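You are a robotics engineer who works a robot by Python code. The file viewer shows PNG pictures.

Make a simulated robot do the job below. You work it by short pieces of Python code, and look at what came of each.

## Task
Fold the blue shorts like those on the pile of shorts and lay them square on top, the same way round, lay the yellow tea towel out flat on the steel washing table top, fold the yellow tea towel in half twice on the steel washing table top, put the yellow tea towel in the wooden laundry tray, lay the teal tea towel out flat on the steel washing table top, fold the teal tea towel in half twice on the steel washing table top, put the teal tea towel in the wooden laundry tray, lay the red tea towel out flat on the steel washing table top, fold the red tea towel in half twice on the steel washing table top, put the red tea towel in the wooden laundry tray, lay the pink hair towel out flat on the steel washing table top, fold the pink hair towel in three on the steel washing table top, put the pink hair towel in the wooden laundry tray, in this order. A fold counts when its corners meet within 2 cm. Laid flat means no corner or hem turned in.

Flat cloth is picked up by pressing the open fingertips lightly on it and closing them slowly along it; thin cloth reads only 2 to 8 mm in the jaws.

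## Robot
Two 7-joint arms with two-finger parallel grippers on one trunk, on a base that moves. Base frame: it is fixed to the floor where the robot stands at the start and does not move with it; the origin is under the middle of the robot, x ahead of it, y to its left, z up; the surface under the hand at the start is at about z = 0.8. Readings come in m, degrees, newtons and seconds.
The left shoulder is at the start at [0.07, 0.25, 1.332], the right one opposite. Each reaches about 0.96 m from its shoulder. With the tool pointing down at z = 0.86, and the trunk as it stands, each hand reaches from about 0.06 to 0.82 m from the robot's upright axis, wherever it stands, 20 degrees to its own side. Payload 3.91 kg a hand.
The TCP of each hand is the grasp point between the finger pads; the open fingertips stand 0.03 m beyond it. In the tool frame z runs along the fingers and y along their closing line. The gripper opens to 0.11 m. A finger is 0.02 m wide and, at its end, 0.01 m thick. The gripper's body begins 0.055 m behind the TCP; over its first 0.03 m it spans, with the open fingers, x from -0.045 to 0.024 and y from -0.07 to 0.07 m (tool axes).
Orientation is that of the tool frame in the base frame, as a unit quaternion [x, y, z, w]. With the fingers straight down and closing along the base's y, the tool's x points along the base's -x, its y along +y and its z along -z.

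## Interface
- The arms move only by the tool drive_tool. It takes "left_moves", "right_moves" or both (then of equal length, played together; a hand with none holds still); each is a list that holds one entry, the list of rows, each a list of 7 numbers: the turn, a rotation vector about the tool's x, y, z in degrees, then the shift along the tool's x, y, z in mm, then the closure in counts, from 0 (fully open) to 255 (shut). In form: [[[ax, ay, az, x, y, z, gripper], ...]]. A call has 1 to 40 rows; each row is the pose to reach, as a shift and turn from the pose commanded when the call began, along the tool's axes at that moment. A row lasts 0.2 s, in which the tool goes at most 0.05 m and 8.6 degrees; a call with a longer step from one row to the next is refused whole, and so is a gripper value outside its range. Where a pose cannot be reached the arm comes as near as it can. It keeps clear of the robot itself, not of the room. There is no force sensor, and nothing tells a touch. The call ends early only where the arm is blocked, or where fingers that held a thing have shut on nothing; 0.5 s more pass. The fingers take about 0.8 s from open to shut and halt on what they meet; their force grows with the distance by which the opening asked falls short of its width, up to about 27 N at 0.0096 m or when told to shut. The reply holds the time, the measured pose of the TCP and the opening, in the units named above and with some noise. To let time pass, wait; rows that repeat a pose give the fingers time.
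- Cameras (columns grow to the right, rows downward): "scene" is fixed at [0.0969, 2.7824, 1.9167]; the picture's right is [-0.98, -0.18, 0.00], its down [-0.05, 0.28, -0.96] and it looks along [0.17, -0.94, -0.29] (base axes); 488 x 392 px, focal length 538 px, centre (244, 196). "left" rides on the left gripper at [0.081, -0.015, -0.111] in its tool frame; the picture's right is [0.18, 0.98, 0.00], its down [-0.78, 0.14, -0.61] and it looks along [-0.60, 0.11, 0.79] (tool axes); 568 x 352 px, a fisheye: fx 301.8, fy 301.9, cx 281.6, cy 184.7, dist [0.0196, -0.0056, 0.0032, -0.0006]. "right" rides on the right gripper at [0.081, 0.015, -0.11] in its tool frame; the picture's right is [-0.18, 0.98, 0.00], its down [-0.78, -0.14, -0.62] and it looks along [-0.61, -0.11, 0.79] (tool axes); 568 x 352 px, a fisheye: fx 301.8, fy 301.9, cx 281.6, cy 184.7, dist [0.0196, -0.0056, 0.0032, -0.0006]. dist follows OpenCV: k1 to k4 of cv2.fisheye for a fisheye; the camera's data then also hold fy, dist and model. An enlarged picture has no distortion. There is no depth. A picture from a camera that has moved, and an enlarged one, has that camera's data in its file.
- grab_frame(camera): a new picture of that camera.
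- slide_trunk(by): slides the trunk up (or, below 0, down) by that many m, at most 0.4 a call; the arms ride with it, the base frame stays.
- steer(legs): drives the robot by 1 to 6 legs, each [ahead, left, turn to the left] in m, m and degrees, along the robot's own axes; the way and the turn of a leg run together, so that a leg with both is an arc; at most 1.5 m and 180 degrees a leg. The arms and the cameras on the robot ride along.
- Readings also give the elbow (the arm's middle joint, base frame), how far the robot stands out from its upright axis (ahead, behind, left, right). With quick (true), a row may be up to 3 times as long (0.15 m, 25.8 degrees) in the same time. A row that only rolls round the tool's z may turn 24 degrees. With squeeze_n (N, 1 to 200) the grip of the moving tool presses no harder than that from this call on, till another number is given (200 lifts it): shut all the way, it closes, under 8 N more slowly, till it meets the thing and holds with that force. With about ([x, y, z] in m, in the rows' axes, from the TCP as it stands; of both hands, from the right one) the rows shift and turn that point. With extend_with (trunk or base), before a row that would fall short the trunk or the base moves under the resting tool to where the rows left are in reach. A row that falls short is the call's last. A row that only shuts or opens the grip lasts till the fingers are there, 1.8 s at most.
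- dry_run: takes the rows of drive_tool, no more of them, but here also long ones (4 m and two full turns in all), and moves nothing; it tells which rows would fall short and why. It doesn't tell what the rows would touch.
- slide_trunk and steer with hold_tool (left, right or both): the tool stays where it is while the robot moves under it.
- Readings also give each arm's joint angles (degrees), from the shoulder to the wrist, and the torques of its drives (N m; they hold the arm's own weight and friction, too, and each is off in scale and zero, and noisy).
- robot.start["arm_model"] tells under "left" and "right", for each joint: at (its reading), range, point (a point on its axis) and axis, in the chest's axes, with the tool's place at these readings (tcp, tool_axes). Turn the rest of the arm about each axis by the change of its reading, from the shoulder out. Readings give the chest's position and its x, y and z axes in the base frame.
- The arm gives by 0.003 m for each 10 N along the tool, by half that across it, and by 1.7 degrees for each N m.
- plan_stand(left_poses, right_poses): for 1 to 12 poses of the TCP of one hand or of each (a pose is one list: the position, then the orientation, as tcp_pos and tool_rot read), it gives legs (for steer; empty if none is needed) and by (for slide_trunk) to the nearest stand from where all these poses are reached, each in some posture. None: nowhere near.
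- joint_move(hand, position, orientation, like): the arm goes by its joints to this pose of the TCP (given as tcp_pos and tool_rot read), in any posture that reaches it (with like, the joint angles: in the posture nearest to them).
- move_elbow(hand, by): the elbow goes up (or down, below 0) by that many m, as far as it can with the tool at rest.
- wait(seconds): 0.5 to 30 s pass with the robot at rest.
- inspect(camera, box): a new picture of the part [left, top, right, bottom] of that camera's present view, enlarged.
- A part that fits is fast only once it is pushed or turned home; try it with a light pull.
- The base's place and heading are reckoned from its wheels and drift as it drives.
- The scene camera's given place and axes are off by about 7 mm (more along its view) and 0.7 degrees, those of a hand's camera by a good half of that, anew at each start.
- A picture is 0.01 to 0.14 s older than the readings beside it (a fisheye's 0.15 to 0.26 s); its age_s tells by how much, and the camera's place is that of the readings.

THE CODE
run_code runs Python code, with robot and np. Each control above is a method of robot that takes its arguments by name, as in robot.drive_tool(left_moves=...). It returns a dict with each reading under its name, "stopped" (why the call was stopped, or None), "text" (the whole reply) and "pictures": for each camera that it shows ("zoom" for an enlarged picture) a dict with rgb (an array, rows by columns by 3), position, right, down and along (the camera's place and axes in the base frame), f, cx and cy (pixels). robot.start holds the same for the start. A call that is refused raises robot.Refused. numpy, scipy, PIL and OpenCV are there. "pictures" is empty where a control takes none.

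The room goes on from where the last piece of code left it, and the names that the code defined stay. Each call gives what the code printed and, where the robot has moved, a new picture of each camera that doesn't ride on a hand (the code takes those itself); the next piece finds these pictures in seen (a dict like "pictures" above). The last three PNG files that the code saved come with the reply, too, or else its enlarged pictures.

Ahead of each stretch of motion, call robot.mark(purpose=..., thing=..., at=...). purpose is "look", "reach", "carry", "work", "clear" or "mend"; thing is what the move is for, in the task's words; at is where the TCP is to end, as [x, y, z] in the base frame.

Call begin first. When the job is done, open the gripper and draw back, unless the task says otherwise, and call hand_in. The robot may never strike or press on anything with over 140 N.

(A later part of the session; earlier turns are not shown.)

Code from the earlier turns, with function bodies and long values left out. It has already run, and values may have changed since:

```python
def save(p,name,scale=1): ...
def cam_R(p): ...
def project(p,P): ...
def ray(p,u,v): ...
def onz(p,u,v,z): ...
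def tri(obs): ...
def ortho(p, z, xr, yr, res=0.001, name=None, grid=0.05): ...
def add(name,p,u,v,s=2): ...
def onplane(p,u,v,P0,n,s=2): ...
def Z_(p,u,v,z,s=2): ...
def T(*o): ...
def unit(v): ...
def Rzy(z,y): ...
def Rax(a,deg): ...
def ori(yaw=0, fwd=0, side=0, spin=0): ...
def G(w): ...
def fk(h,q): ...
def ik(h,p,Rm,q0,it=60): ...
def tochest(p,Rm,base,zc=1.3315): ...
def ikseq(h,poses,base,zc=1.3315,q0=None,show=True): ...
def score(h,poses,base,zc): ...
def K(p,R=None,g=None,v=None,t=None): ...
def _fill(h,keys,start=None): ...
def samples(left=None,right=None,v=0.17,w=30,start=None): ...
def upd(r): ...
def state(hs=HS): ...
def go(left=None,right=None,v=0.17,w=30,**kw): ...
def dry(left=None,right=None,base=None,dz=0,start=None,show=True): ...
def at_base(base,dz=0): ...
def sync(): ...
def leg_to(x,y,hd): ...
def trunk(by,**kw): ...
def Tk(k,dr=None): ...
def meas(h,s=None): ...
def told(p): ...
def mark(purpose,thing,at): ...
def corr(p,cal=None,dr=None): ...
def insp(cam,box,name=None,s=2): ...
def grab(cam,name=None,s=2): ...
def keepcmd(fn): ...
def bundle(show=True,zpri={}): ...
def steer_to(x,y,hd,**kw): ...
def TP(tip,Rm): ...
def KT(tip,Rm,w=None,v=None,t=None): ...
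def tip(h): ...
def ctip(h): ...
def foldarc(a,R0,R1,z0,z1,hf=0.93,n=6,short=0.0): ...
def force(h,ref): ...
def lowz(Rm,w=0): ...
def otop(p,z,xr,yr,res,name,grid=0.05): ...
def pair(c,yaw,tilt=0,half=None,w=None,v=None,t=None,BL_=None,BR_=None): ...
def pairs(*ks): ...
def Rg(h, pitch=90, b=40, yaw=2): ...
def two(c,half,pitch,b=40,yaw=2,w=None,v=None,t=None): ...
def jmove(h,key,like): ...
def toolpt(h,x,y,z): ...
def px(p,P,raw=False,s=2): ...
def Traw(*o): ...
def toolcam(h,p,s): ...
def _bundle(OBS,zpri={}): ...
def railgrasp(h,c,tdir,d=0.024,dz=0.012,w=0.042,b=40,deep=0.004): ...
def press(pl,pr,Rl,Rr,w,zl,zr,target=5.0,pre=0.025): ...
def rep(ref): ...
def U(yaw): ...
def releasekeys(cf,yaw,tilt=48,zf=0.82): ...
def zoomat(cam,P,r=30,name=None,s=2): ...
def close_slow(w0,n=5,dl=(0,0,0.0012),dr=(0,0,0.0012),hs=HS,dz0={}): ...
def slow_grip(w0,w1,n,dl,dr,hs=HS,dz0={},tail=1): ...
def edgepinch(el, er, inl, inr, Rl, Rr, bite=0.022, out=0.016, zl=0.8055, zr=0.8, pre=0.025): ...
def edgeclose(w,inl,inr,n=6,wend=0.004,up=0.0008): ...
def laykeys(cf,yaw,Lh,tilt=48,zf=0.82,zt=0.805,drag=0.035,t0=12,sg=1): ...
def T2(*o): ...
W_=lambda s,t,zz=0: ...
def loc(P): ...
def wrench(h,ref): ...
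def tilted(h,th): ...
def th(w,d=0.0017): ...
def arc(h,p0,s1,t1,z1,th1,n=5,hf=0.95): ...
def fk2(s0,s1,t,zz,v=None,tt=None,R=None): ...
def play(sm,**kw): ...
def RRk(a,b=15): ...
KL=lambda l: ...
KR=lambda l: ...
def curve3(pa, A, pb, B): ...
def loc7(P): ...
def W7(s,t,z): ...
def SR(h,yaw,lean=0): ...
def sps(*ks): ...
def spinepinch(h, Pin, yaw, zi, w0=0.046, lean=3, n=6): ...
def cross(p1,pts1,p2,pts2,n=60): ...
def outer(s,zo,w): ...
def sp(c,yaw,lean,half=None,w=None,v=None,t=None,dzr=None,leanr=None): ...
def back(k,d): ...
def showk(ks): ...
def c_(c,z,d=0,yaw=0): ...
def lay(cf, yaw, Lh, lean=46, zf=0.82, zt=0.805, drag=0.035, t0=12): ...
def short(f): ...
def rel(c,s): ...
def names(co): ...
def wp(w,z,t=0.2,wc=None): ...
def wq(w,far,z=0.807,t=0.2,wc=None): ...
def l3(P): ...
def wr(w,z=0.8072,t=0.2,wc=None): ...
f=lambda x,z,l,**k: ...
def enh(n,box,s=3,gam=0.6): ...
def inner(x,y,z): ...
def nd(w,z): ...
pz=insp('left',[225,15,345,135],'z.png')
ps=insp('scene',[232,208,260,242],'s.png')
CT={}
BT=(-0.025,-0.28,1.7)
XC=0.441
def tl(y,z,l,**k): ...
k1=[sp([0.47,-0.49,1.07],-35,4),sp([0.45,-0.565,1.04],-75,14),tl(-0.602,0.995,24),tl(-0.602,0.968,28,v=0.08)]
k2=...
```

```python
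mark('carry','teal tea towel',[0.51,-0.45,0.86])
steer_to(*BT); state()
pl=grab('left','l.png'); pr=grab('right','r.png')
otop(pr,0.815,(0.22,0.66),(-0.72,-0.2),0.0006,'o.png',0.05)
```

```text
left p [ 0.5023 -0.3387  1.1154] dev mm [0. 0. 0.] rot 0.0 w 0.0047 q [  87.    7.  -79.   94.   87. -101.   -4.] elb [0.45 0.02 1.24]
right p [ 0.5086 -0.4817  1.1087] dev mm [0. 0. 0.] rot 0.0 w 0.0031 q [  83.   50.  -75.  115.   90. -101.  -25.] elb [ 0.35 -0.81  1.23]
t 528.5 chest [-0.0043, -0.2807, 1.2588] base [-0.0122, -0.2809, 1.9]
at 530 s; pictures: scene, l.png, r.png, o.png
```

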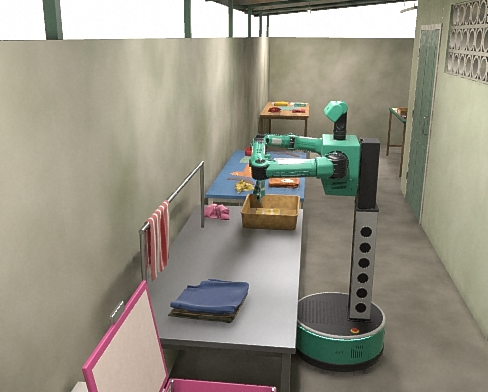

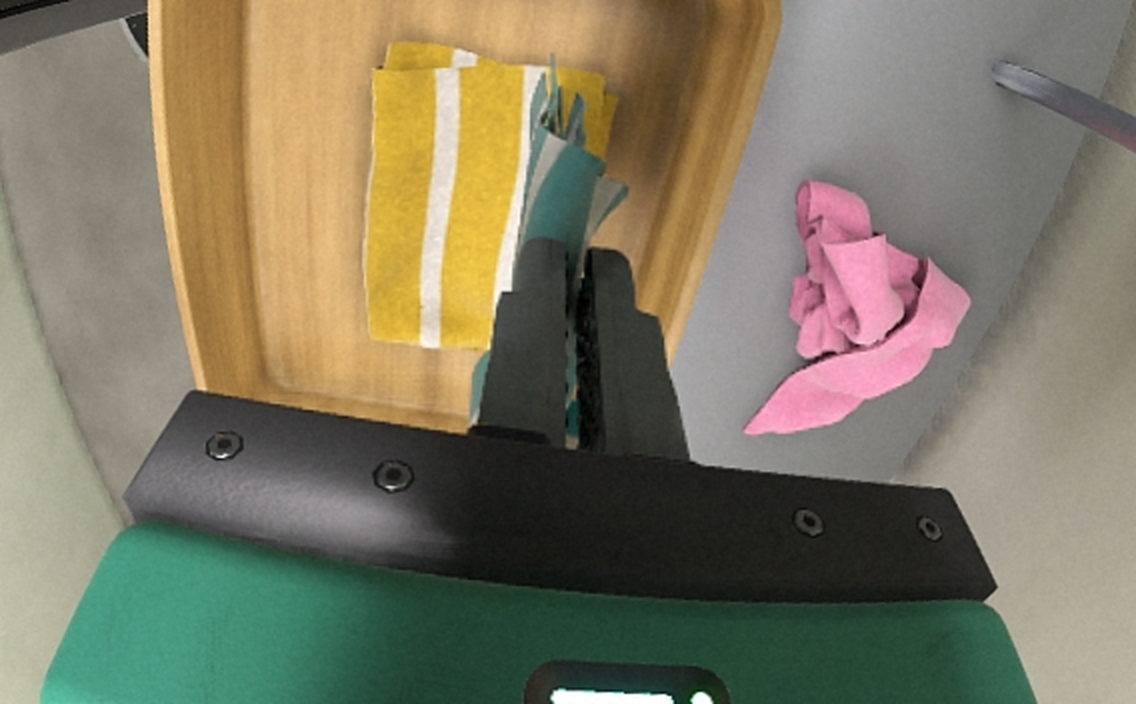

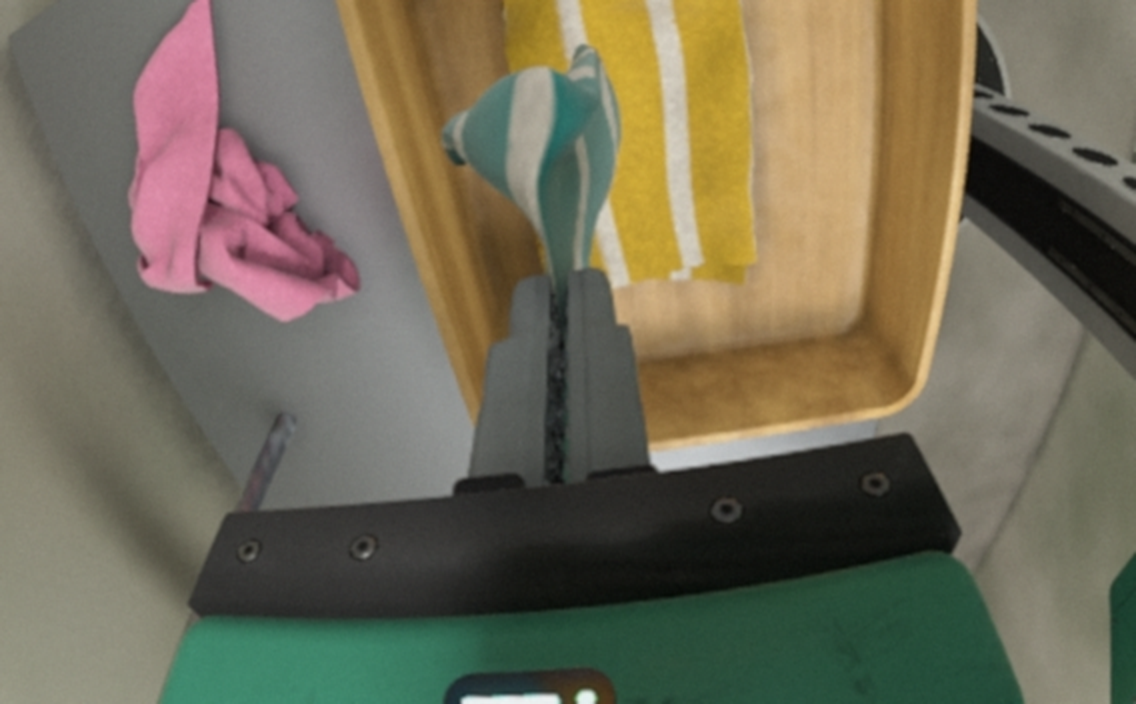

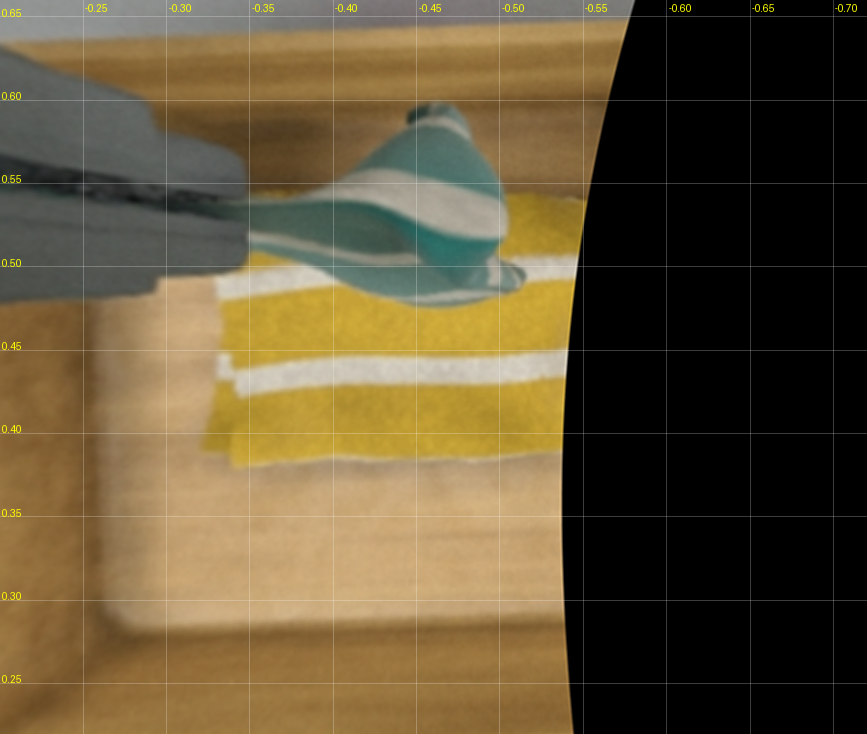

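```python
PK2L,PK2R=pl,pr
PK2Lz=insp('left',[360,75,500,230],'pk2l.png'); PK2Rz=insp('right',[50,0,200,175],'pk2r.png')
otop(pl,0.815,(0.22,0.66),(-0.72,-0.2),0.0006,'o.png',0.05)
XC=0.443
k1=[sp([0.475,-0.49,1.07],-35,4),sp([0.452,-0.565,1.04],-75,14),tl(-0.60,0.997,24),tl(-0.602,0.970,28,v=0.08)]
go(*sps(*k1),w=36); state()
pl=grab('left','l.png'); pr=grab('right','r.png')
```

```text
left p [ 0.5191 -0.5855  0.9964] dev mm [ 0.1 -0.1 -0.1] rot 0.1 w 0.0047 q [  74.  -16.  -84.   65.   77.  -65. -102.] elb [ 0.42 -0.14  1.16]
right p [ 0.3768 -0.5899  0.9906] dev mm [0.2 0.5 0.1] rot 0.3 w 0.0031 q [  80.   61.  -98.  137.   67. -110.   77.] elb [ 0.29 -0.86  1.22]
t 533.4 chest [-0.0048, -0.2809, 1.2576] base [-0.0122, -0.2809, 1.9]
at 535 s; pictures: scene, o.png, l.png, r.png
```

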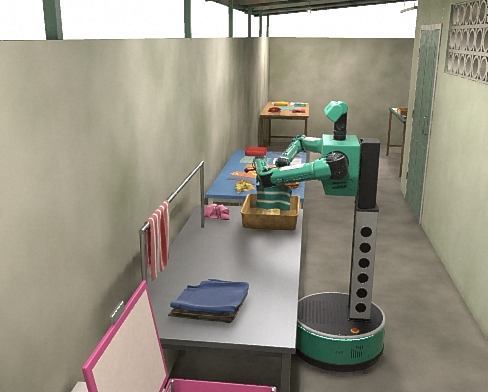

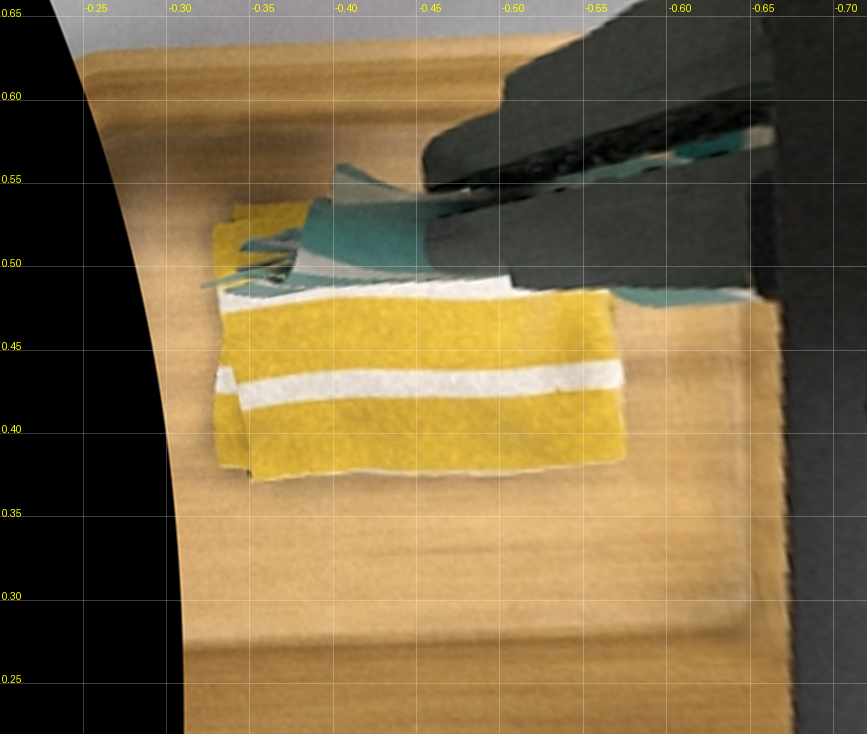

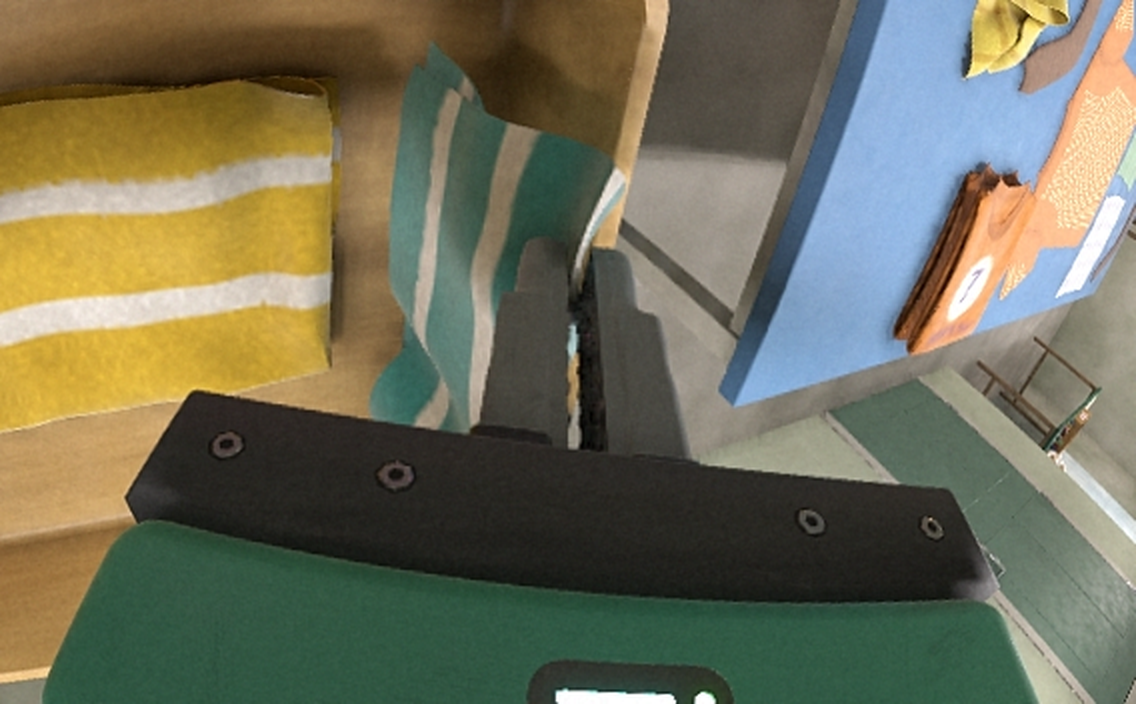

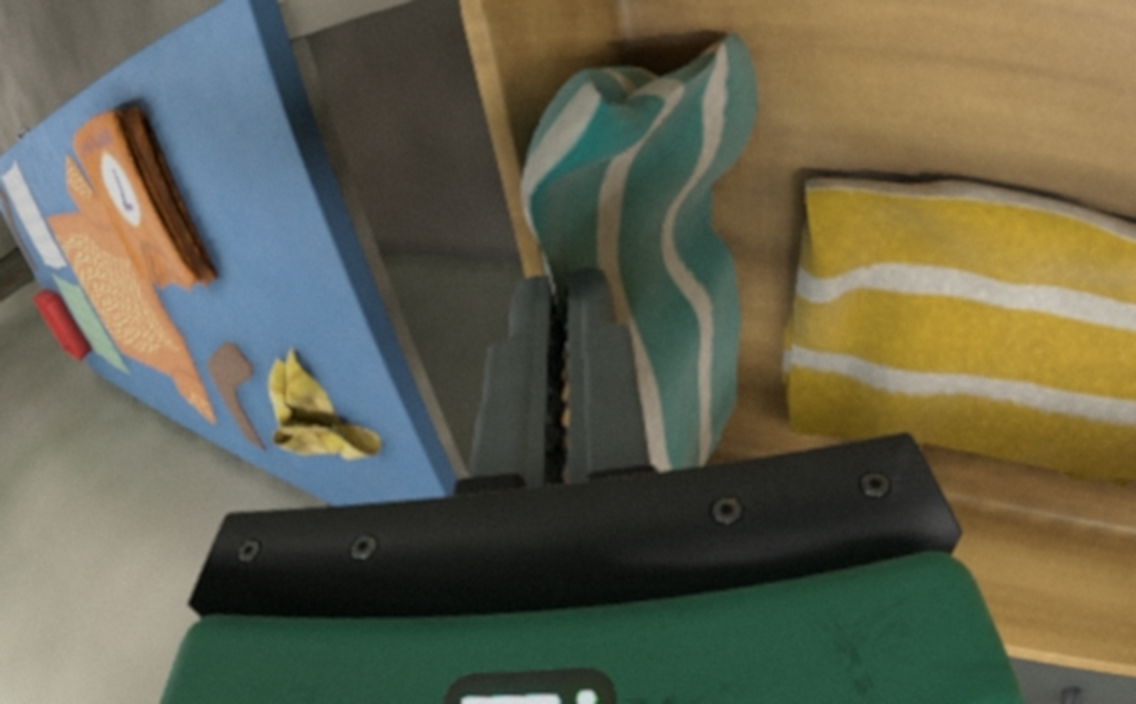

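```python
for n,a,b in [('lobe',(372,400),(757,120)),('wave',(405,330),(712,200)),('mid',(390,270),(737,300))]:
    print(n,T((pl,*a),(pr,*b)))
pz=insp('left',[175,10,325,225],'z.png'); pz2=insp('right',[250,5,410,240],'z2.png')
ps=insp('scene',[245,180,305,232],'s.png')
```

```text
lobe (array([ 0.364 , -0.5799,  0.8339]), [0.0013, 0.0013])
wave (array([ 0.4056, -0.6005,  0.8298]), [0.0006, 0.0006])
mid (array([ 0.4507, -0.5857,  0.843 ]), [0.0003, 0.0003])
at 536 s; pictures: z.png, z2.png, s.png
```

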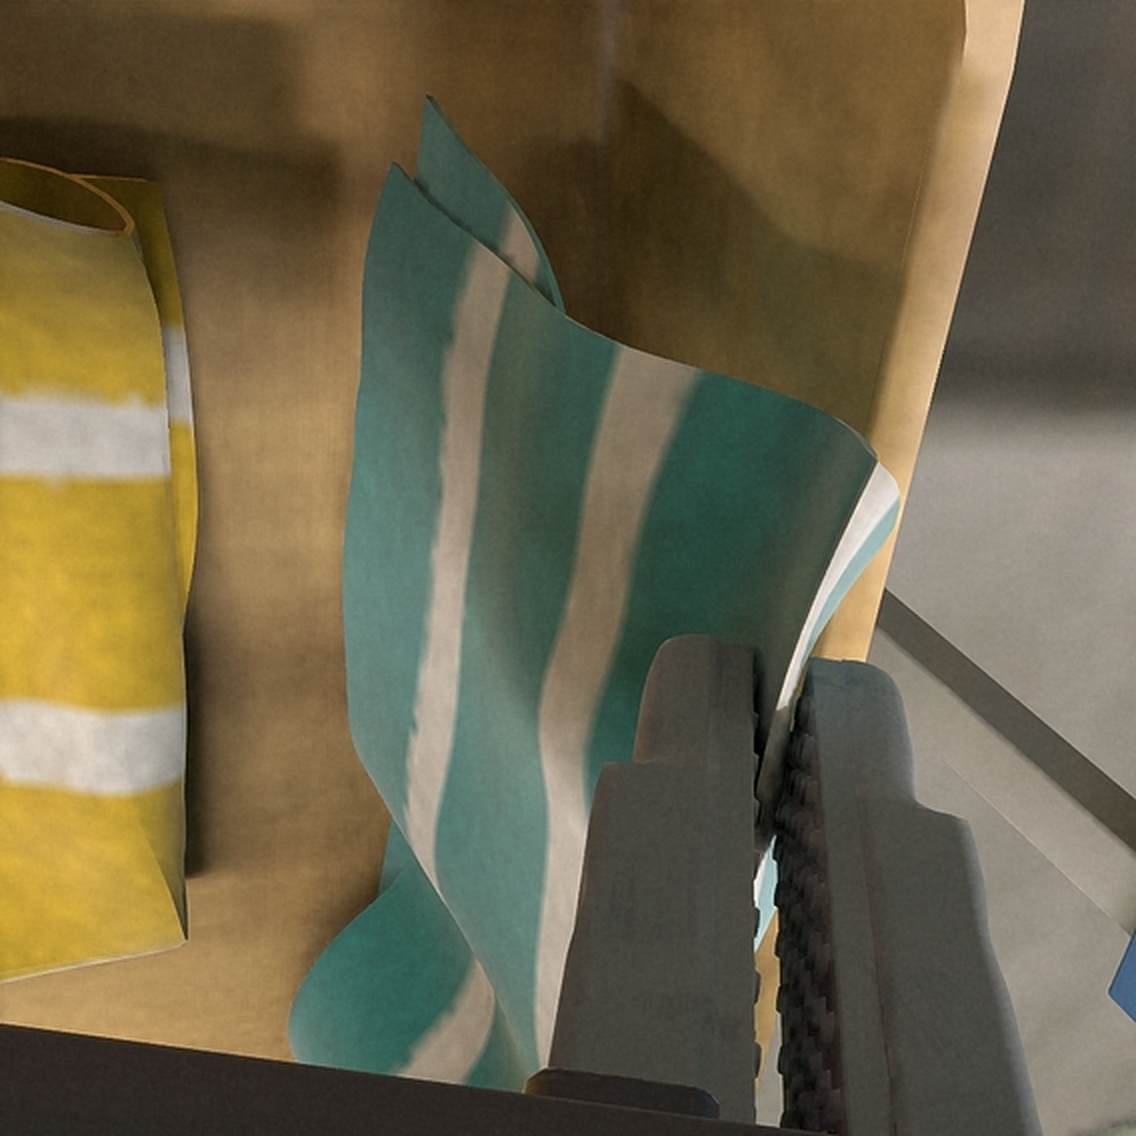

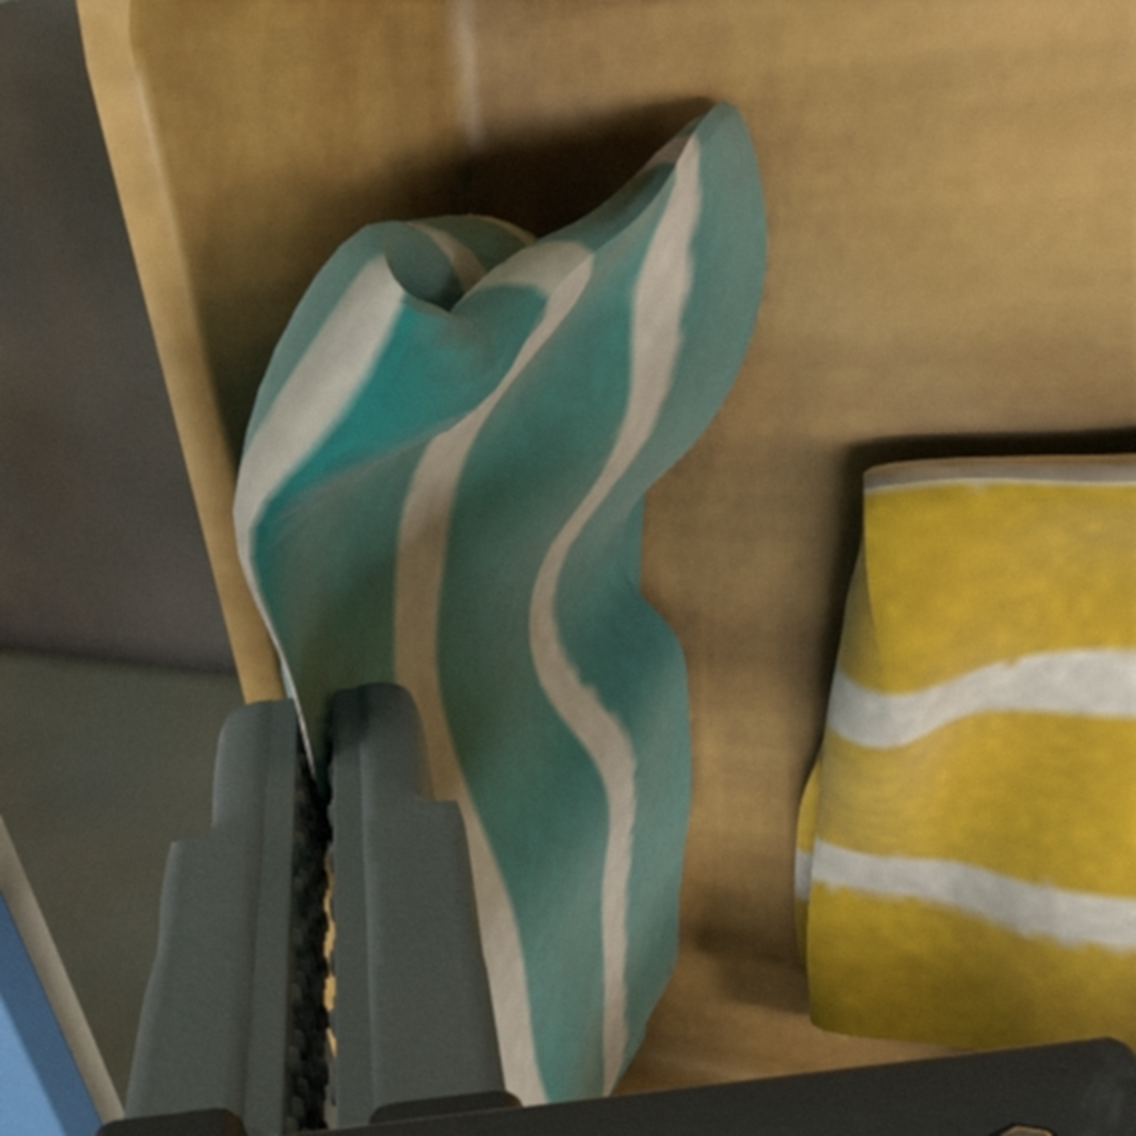

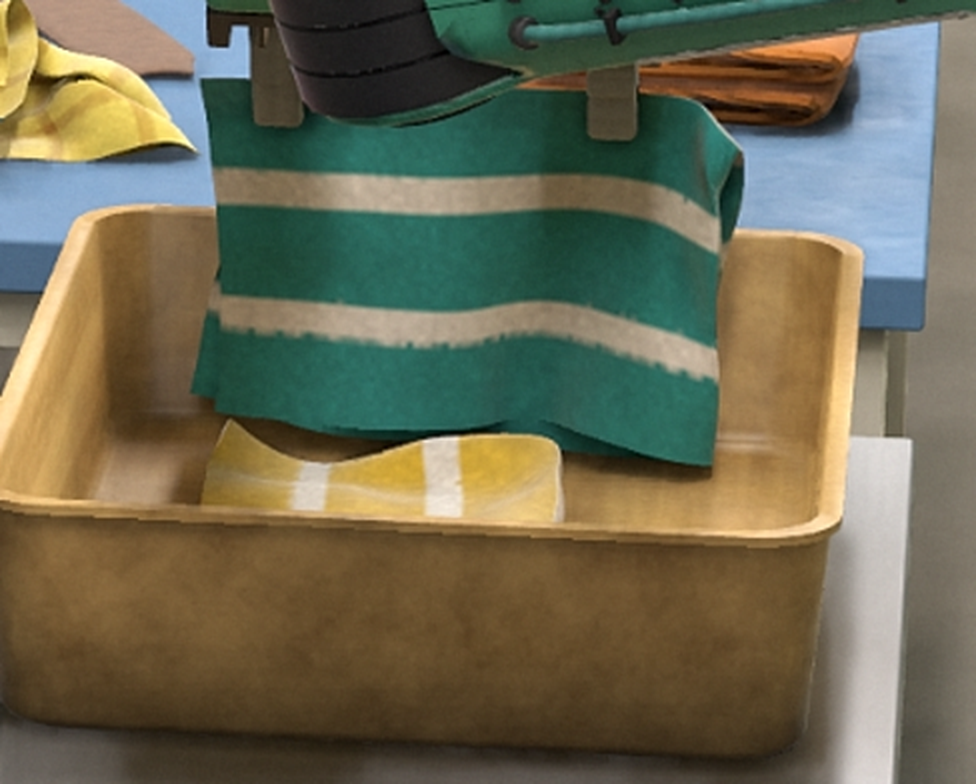

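```python
k2=[tl(-0.613,0.965,31,v=0.06,dzr=0.0),tl(-0.607,0.956,32,v=0.05,dzr=0.001),tl(-0.585,0.949,33,v=0.07,dzr=0.0),tl(-0.558,0.939,34,v=0.07,dzr=-0.002)]
go(*sps(*k2)); state()
pl=grab('left','l.png'); pr=grab('right','r.png'); ps=insp('scene',[245,180,305,232],'s.png')
```

```text
left p [ 0.5173 -0.5386  0.9639] dev mm [-0.1  0.1  0. ] rot 0.4 w 0.0047 q [  69.   -6.  -84.   75.   74.  -59. -103.] elb [ 0.42 -0.08  1.12]
right p [ 0.3755 -0.5426  0.9617] dev mm [ 0.5  1.1 -0.2] rot 0.2 w 0.0031 q [  90.   45. -117.  133.   71. -105.   91.] elb [ 0.37 -0.79  1.25]
t 537.8 chest [-0.0044, -0.2801, 1.2588] base [-0.0122, -0.2809, 1.9]
at 538 s; pictures: scene, l.png, r.png, s.png
```

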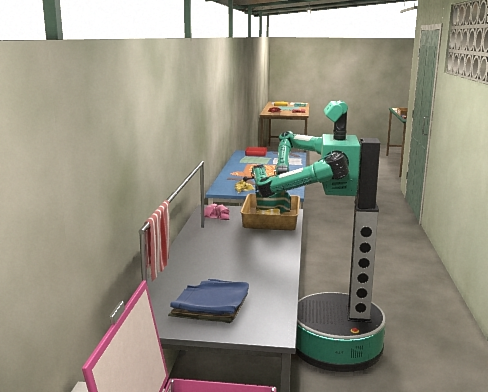

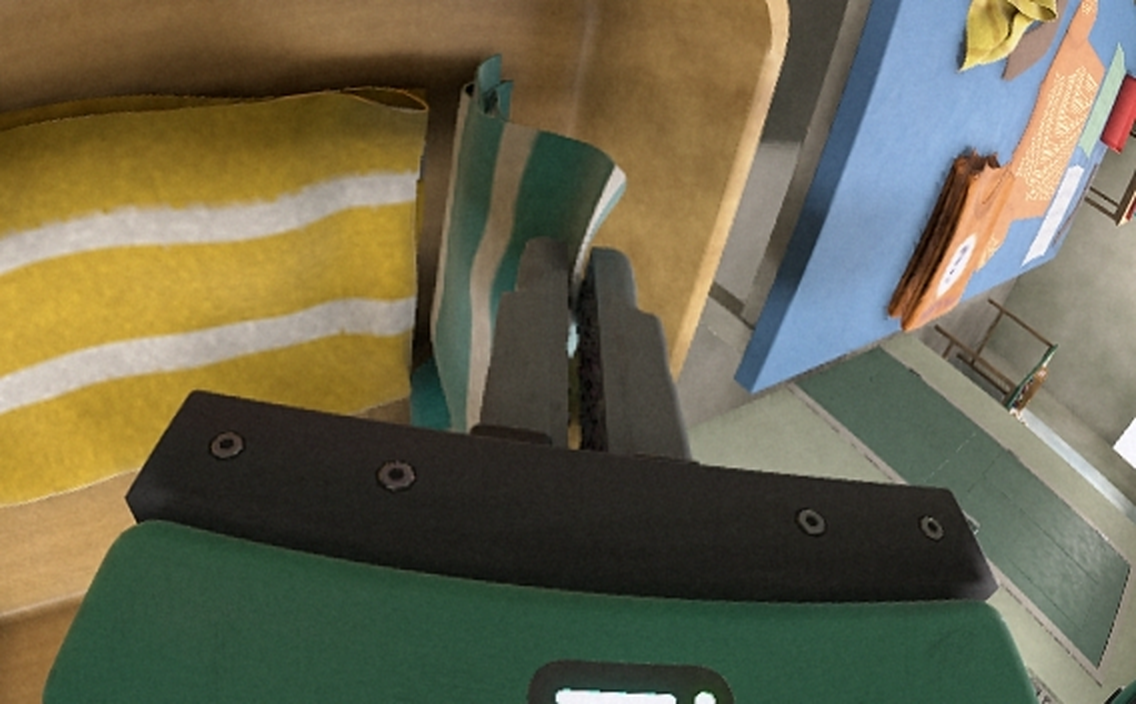

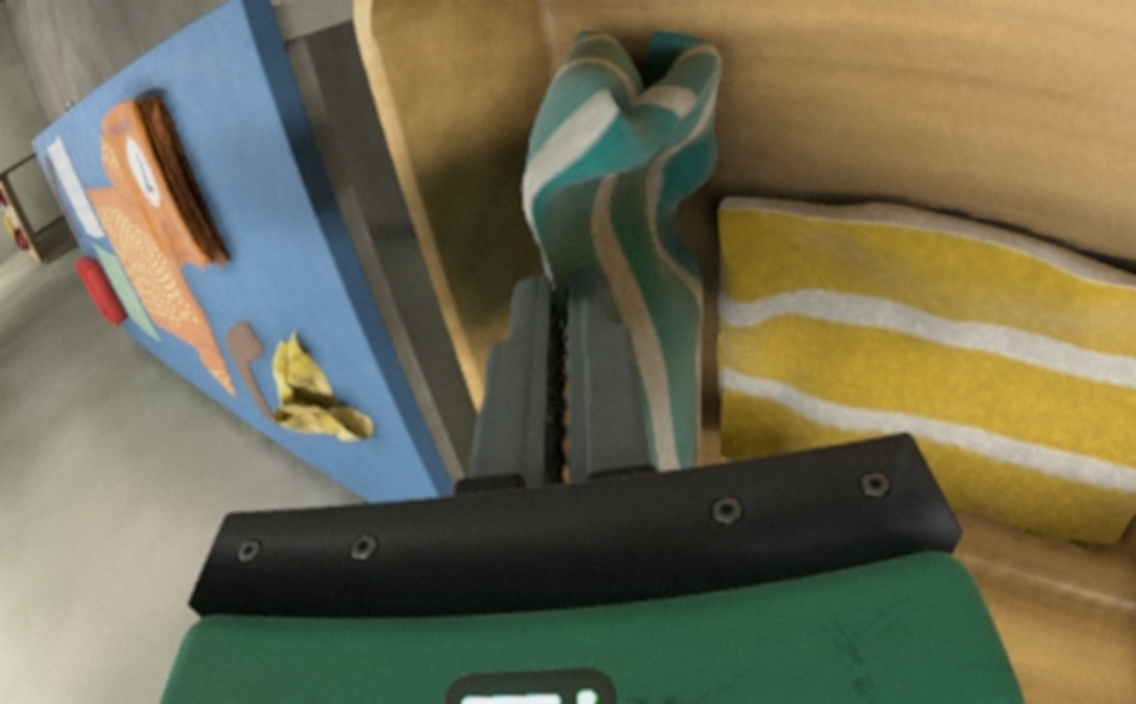

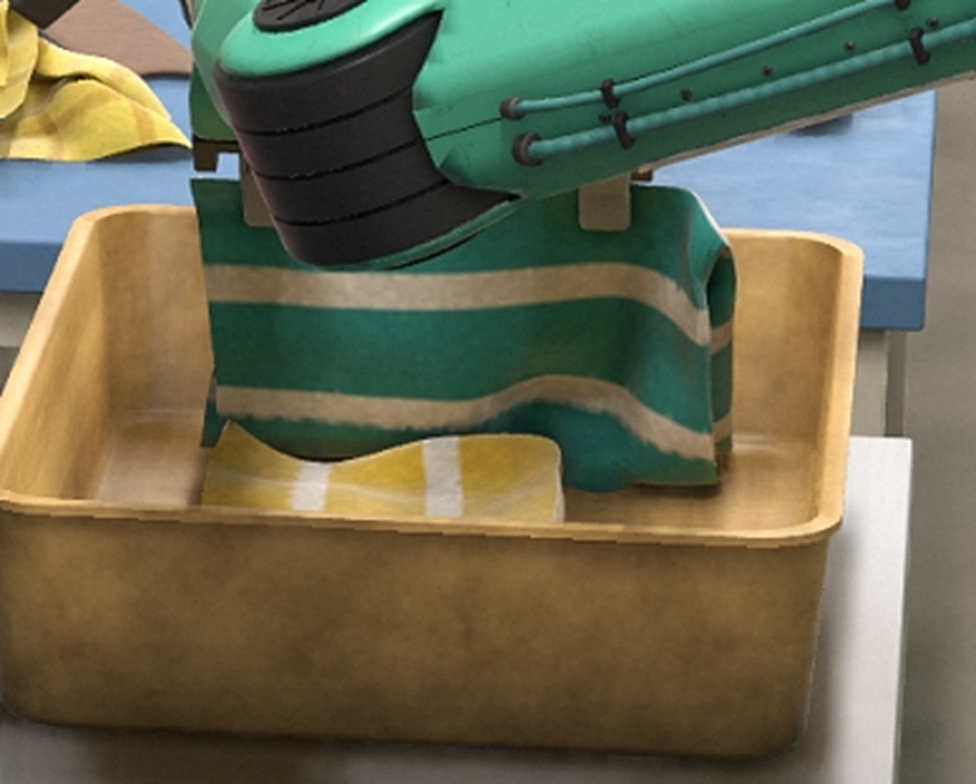

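```python
pz=insp('left',[205,15,285,95],'z.png'); pz2=insp('right',[265,5,385,150],'z2.png')
```

```text
at 538 s; pictures: z.png, z2.png
```

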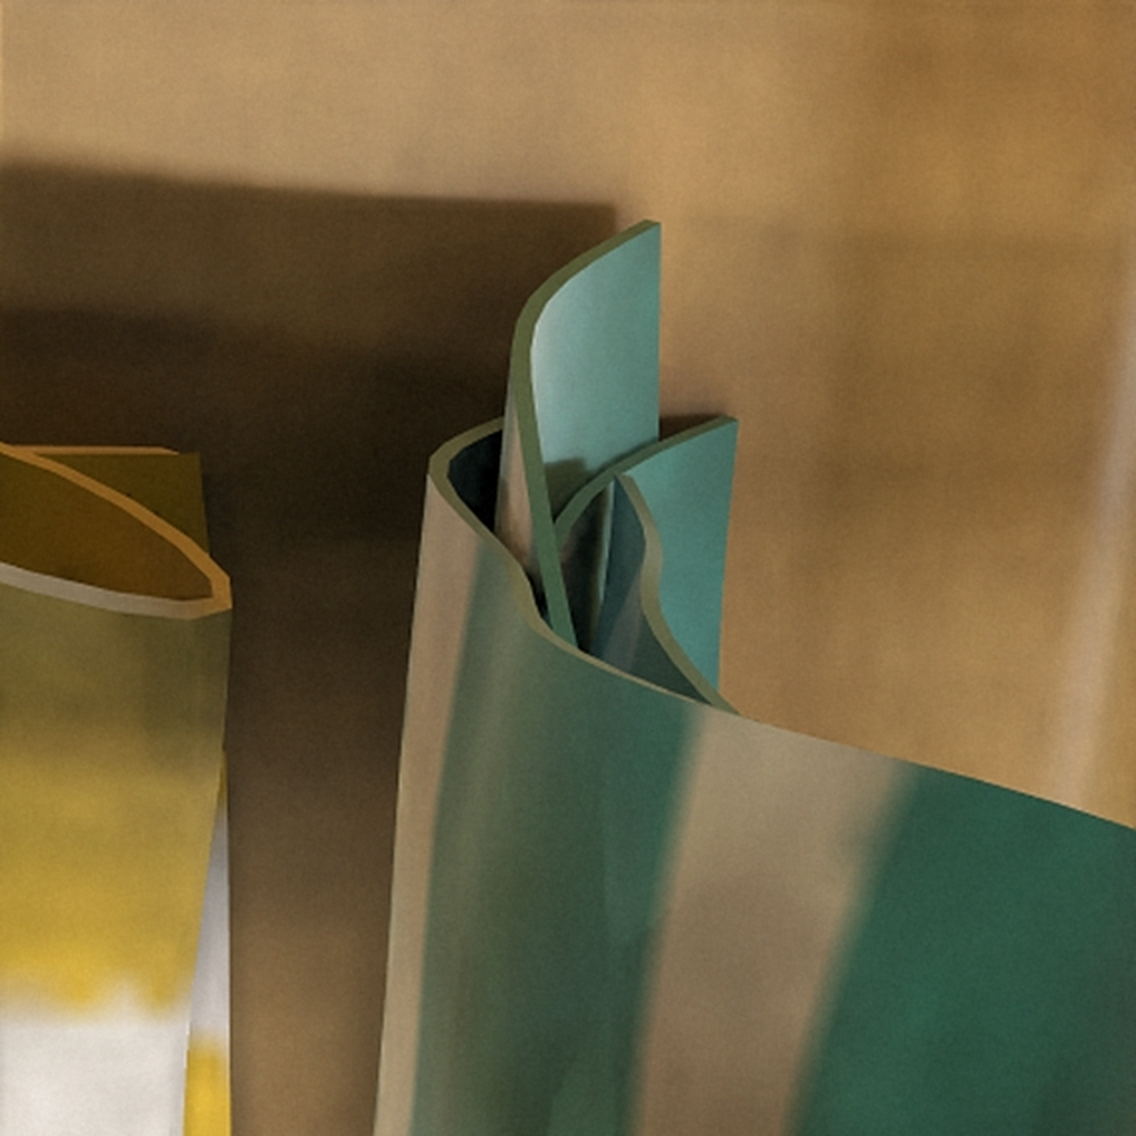

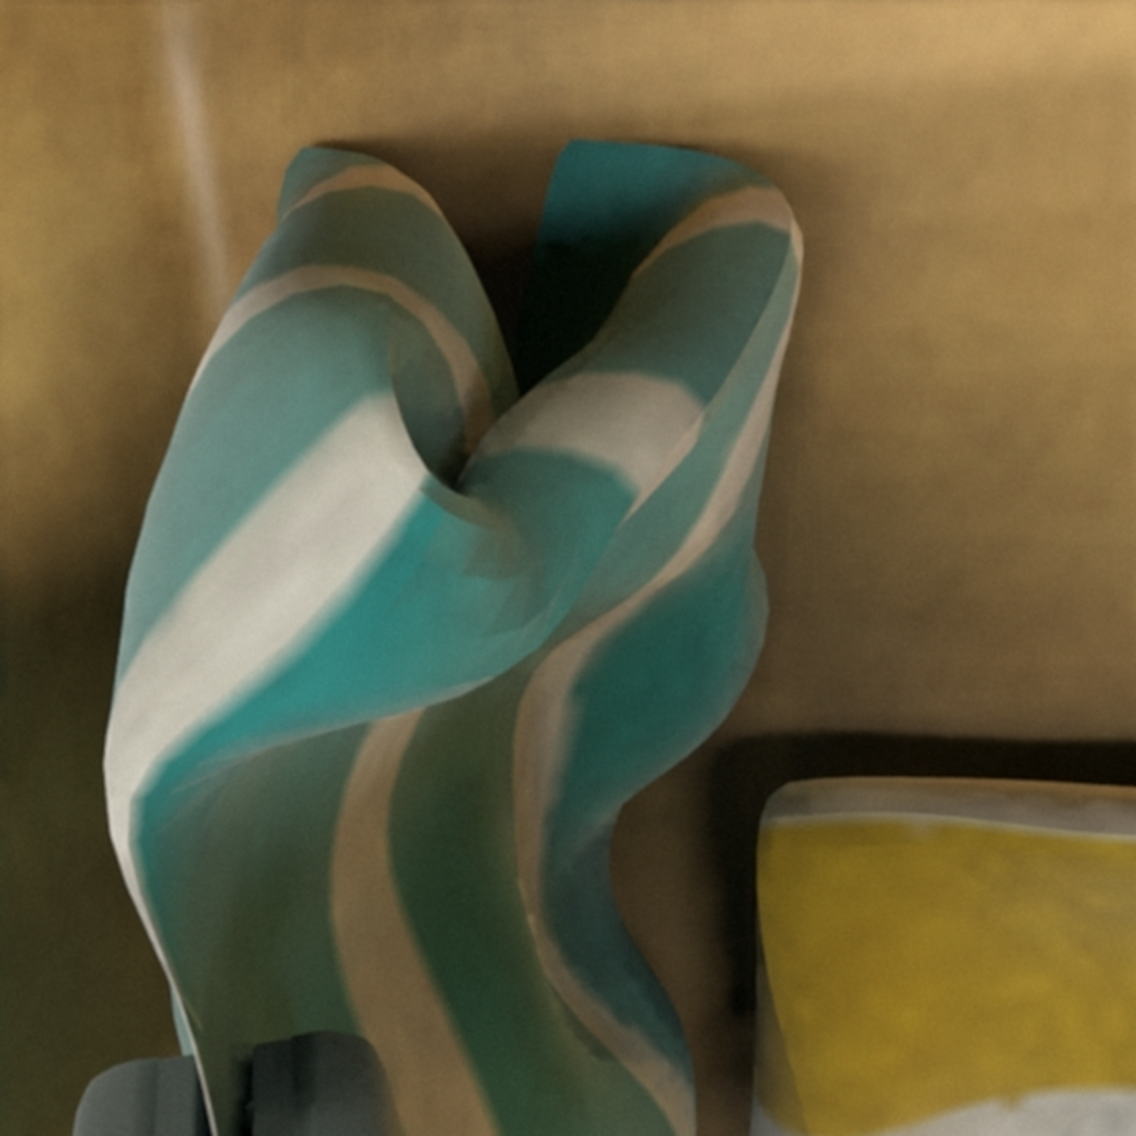

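```python
k3=[tl(-0.535,0.929,35,v=0.07,dzr=-0.002),tl(-0.512,0.909,36,v=0.08,dzr=-0.003)]
go(*sps(*k3)); state()
pl=grab('left','l.png'); pr=grab('right','r.png'); ps=insp('scene',[245,180,305,232],'s.png')
```

```text
left p [ 0.5159 -0.4916  0.9332] dev mm [ 0.1  0.3 -0.1] rot 0.3 w 0.0047 q [  65.    1.  -85.   81.   73.  -56. -104.] elb [ 0.42 -0.03  1.09]
right p [ 0.3734 -0.4967  0.9303] dev mm [0.1 0.1 0. ] rot 0.3 w 0.0031 q [  88.   34. -120.  128.   73. -103.   98.] elb [ 0.42 -0.72  1.24]
t 539.5 chest [-0.0045, -0.2794, 1.2596] base [-0.0122, -0.2809, 1.9]
at 540 s; pictures: scene, l.png, r.png, s.png
```

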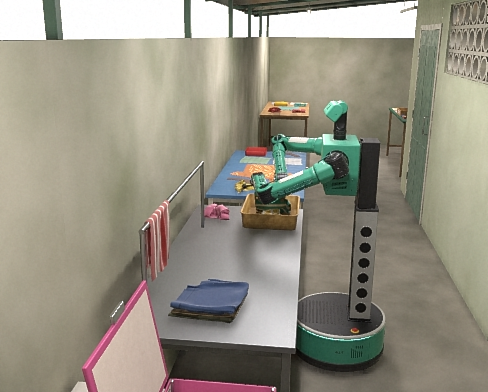

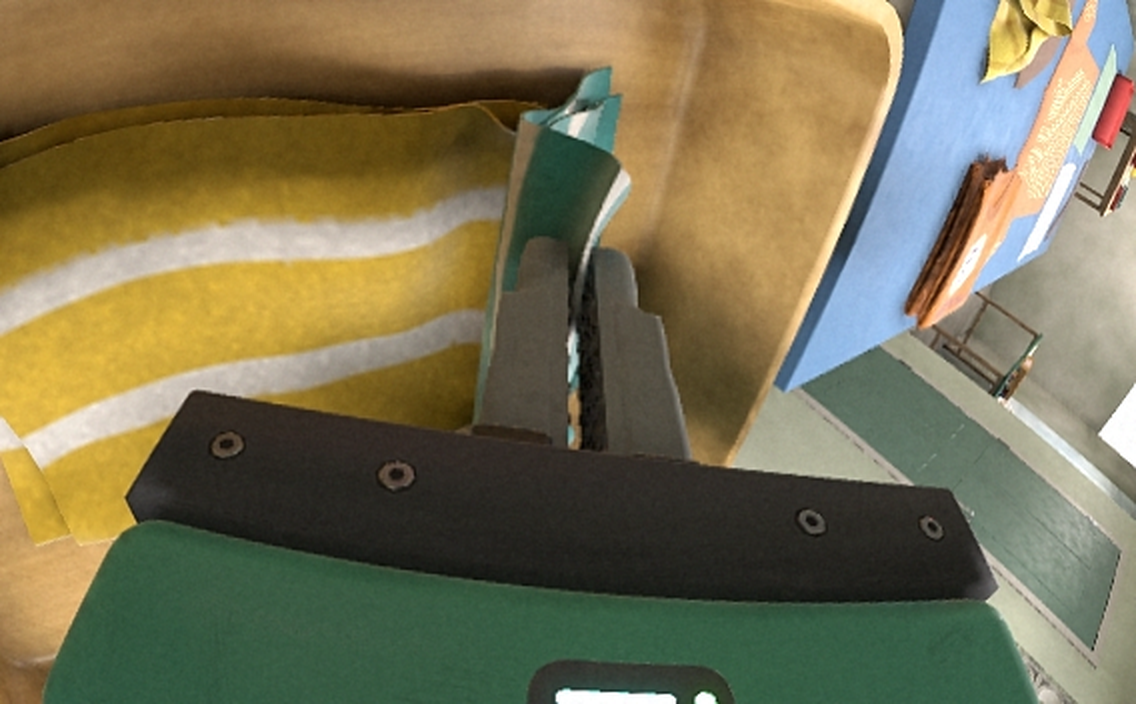

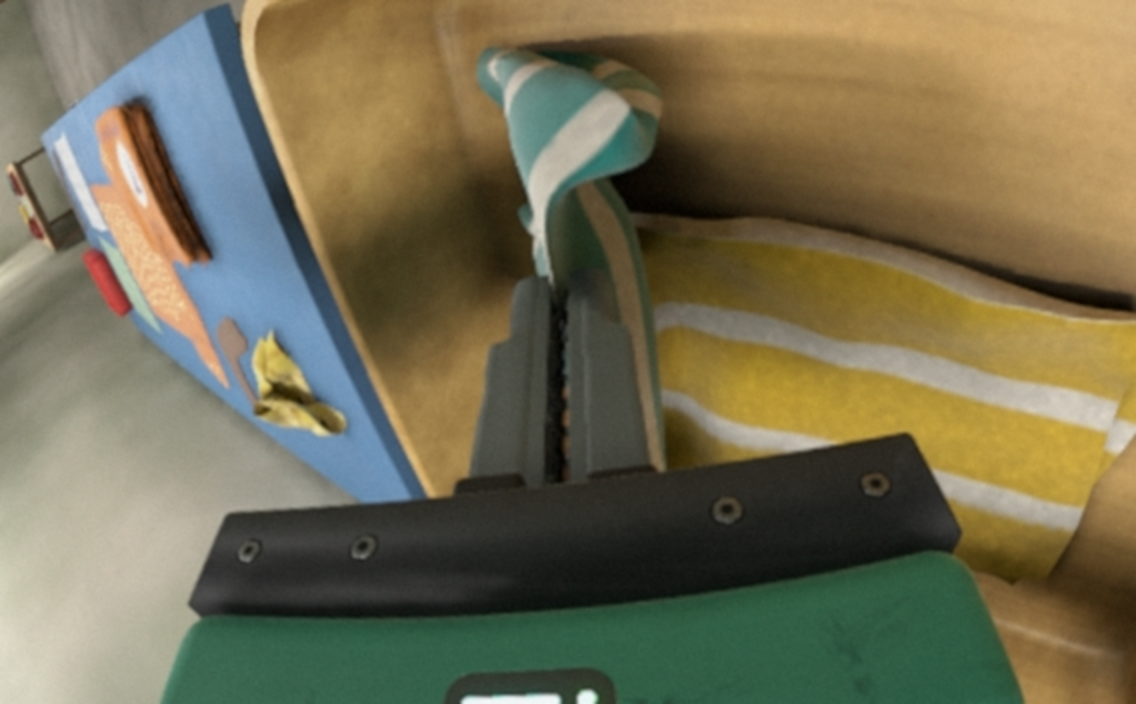

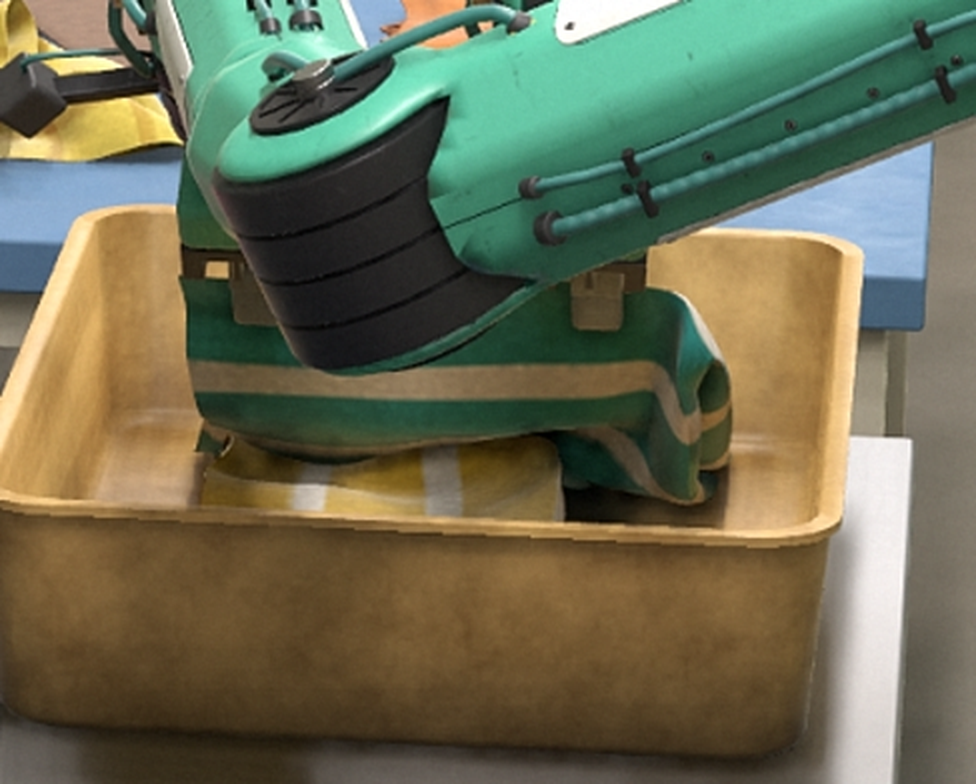

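```python
k4=[tl(-0.485,0.885,38,v=0.08,dzr=-0.003),tl(-0.460,0.860,40,v=0.08,dzr=-0.004),tl(-0.443,0.843,41,v=0.06,dzr=-0.006)]
go(*sps(*k4)); state()
pl=grab('left','l.png'); pr=grab('right','r.png'); ps=insp('scene',[232,180,302,236],'s.png')
print(pl['position'],pr['position'])
```

```text
left p [ 0.5133 -0.4199  0.866 ] dev mm [0.  0.9 0.4] rot 0.2 w 0.0047 q [  58.   11.  -85.   86.   73.  -47. -112.] elb [0.39 0.04 1.05]
right p [ 0.3716 -0.4255  0.8594] dev mm [ 0.7  0.3 -0.2] rot 0.3 w 0.0031 q [  79.   19. -121.  114.   73. -104.  104.] elb [ 0.45 -0.63  1.17]
t 542.0 chest [-0.0044, -0.2786, 1.2592] base [-0.0122, -0.2808, 1.9]
[ 0.5989 -0.3399  0.9399] [ 0.2968 -0.3488  0.9321]
at 542 s; pictures: scene, l.png, r.png, s.png
```

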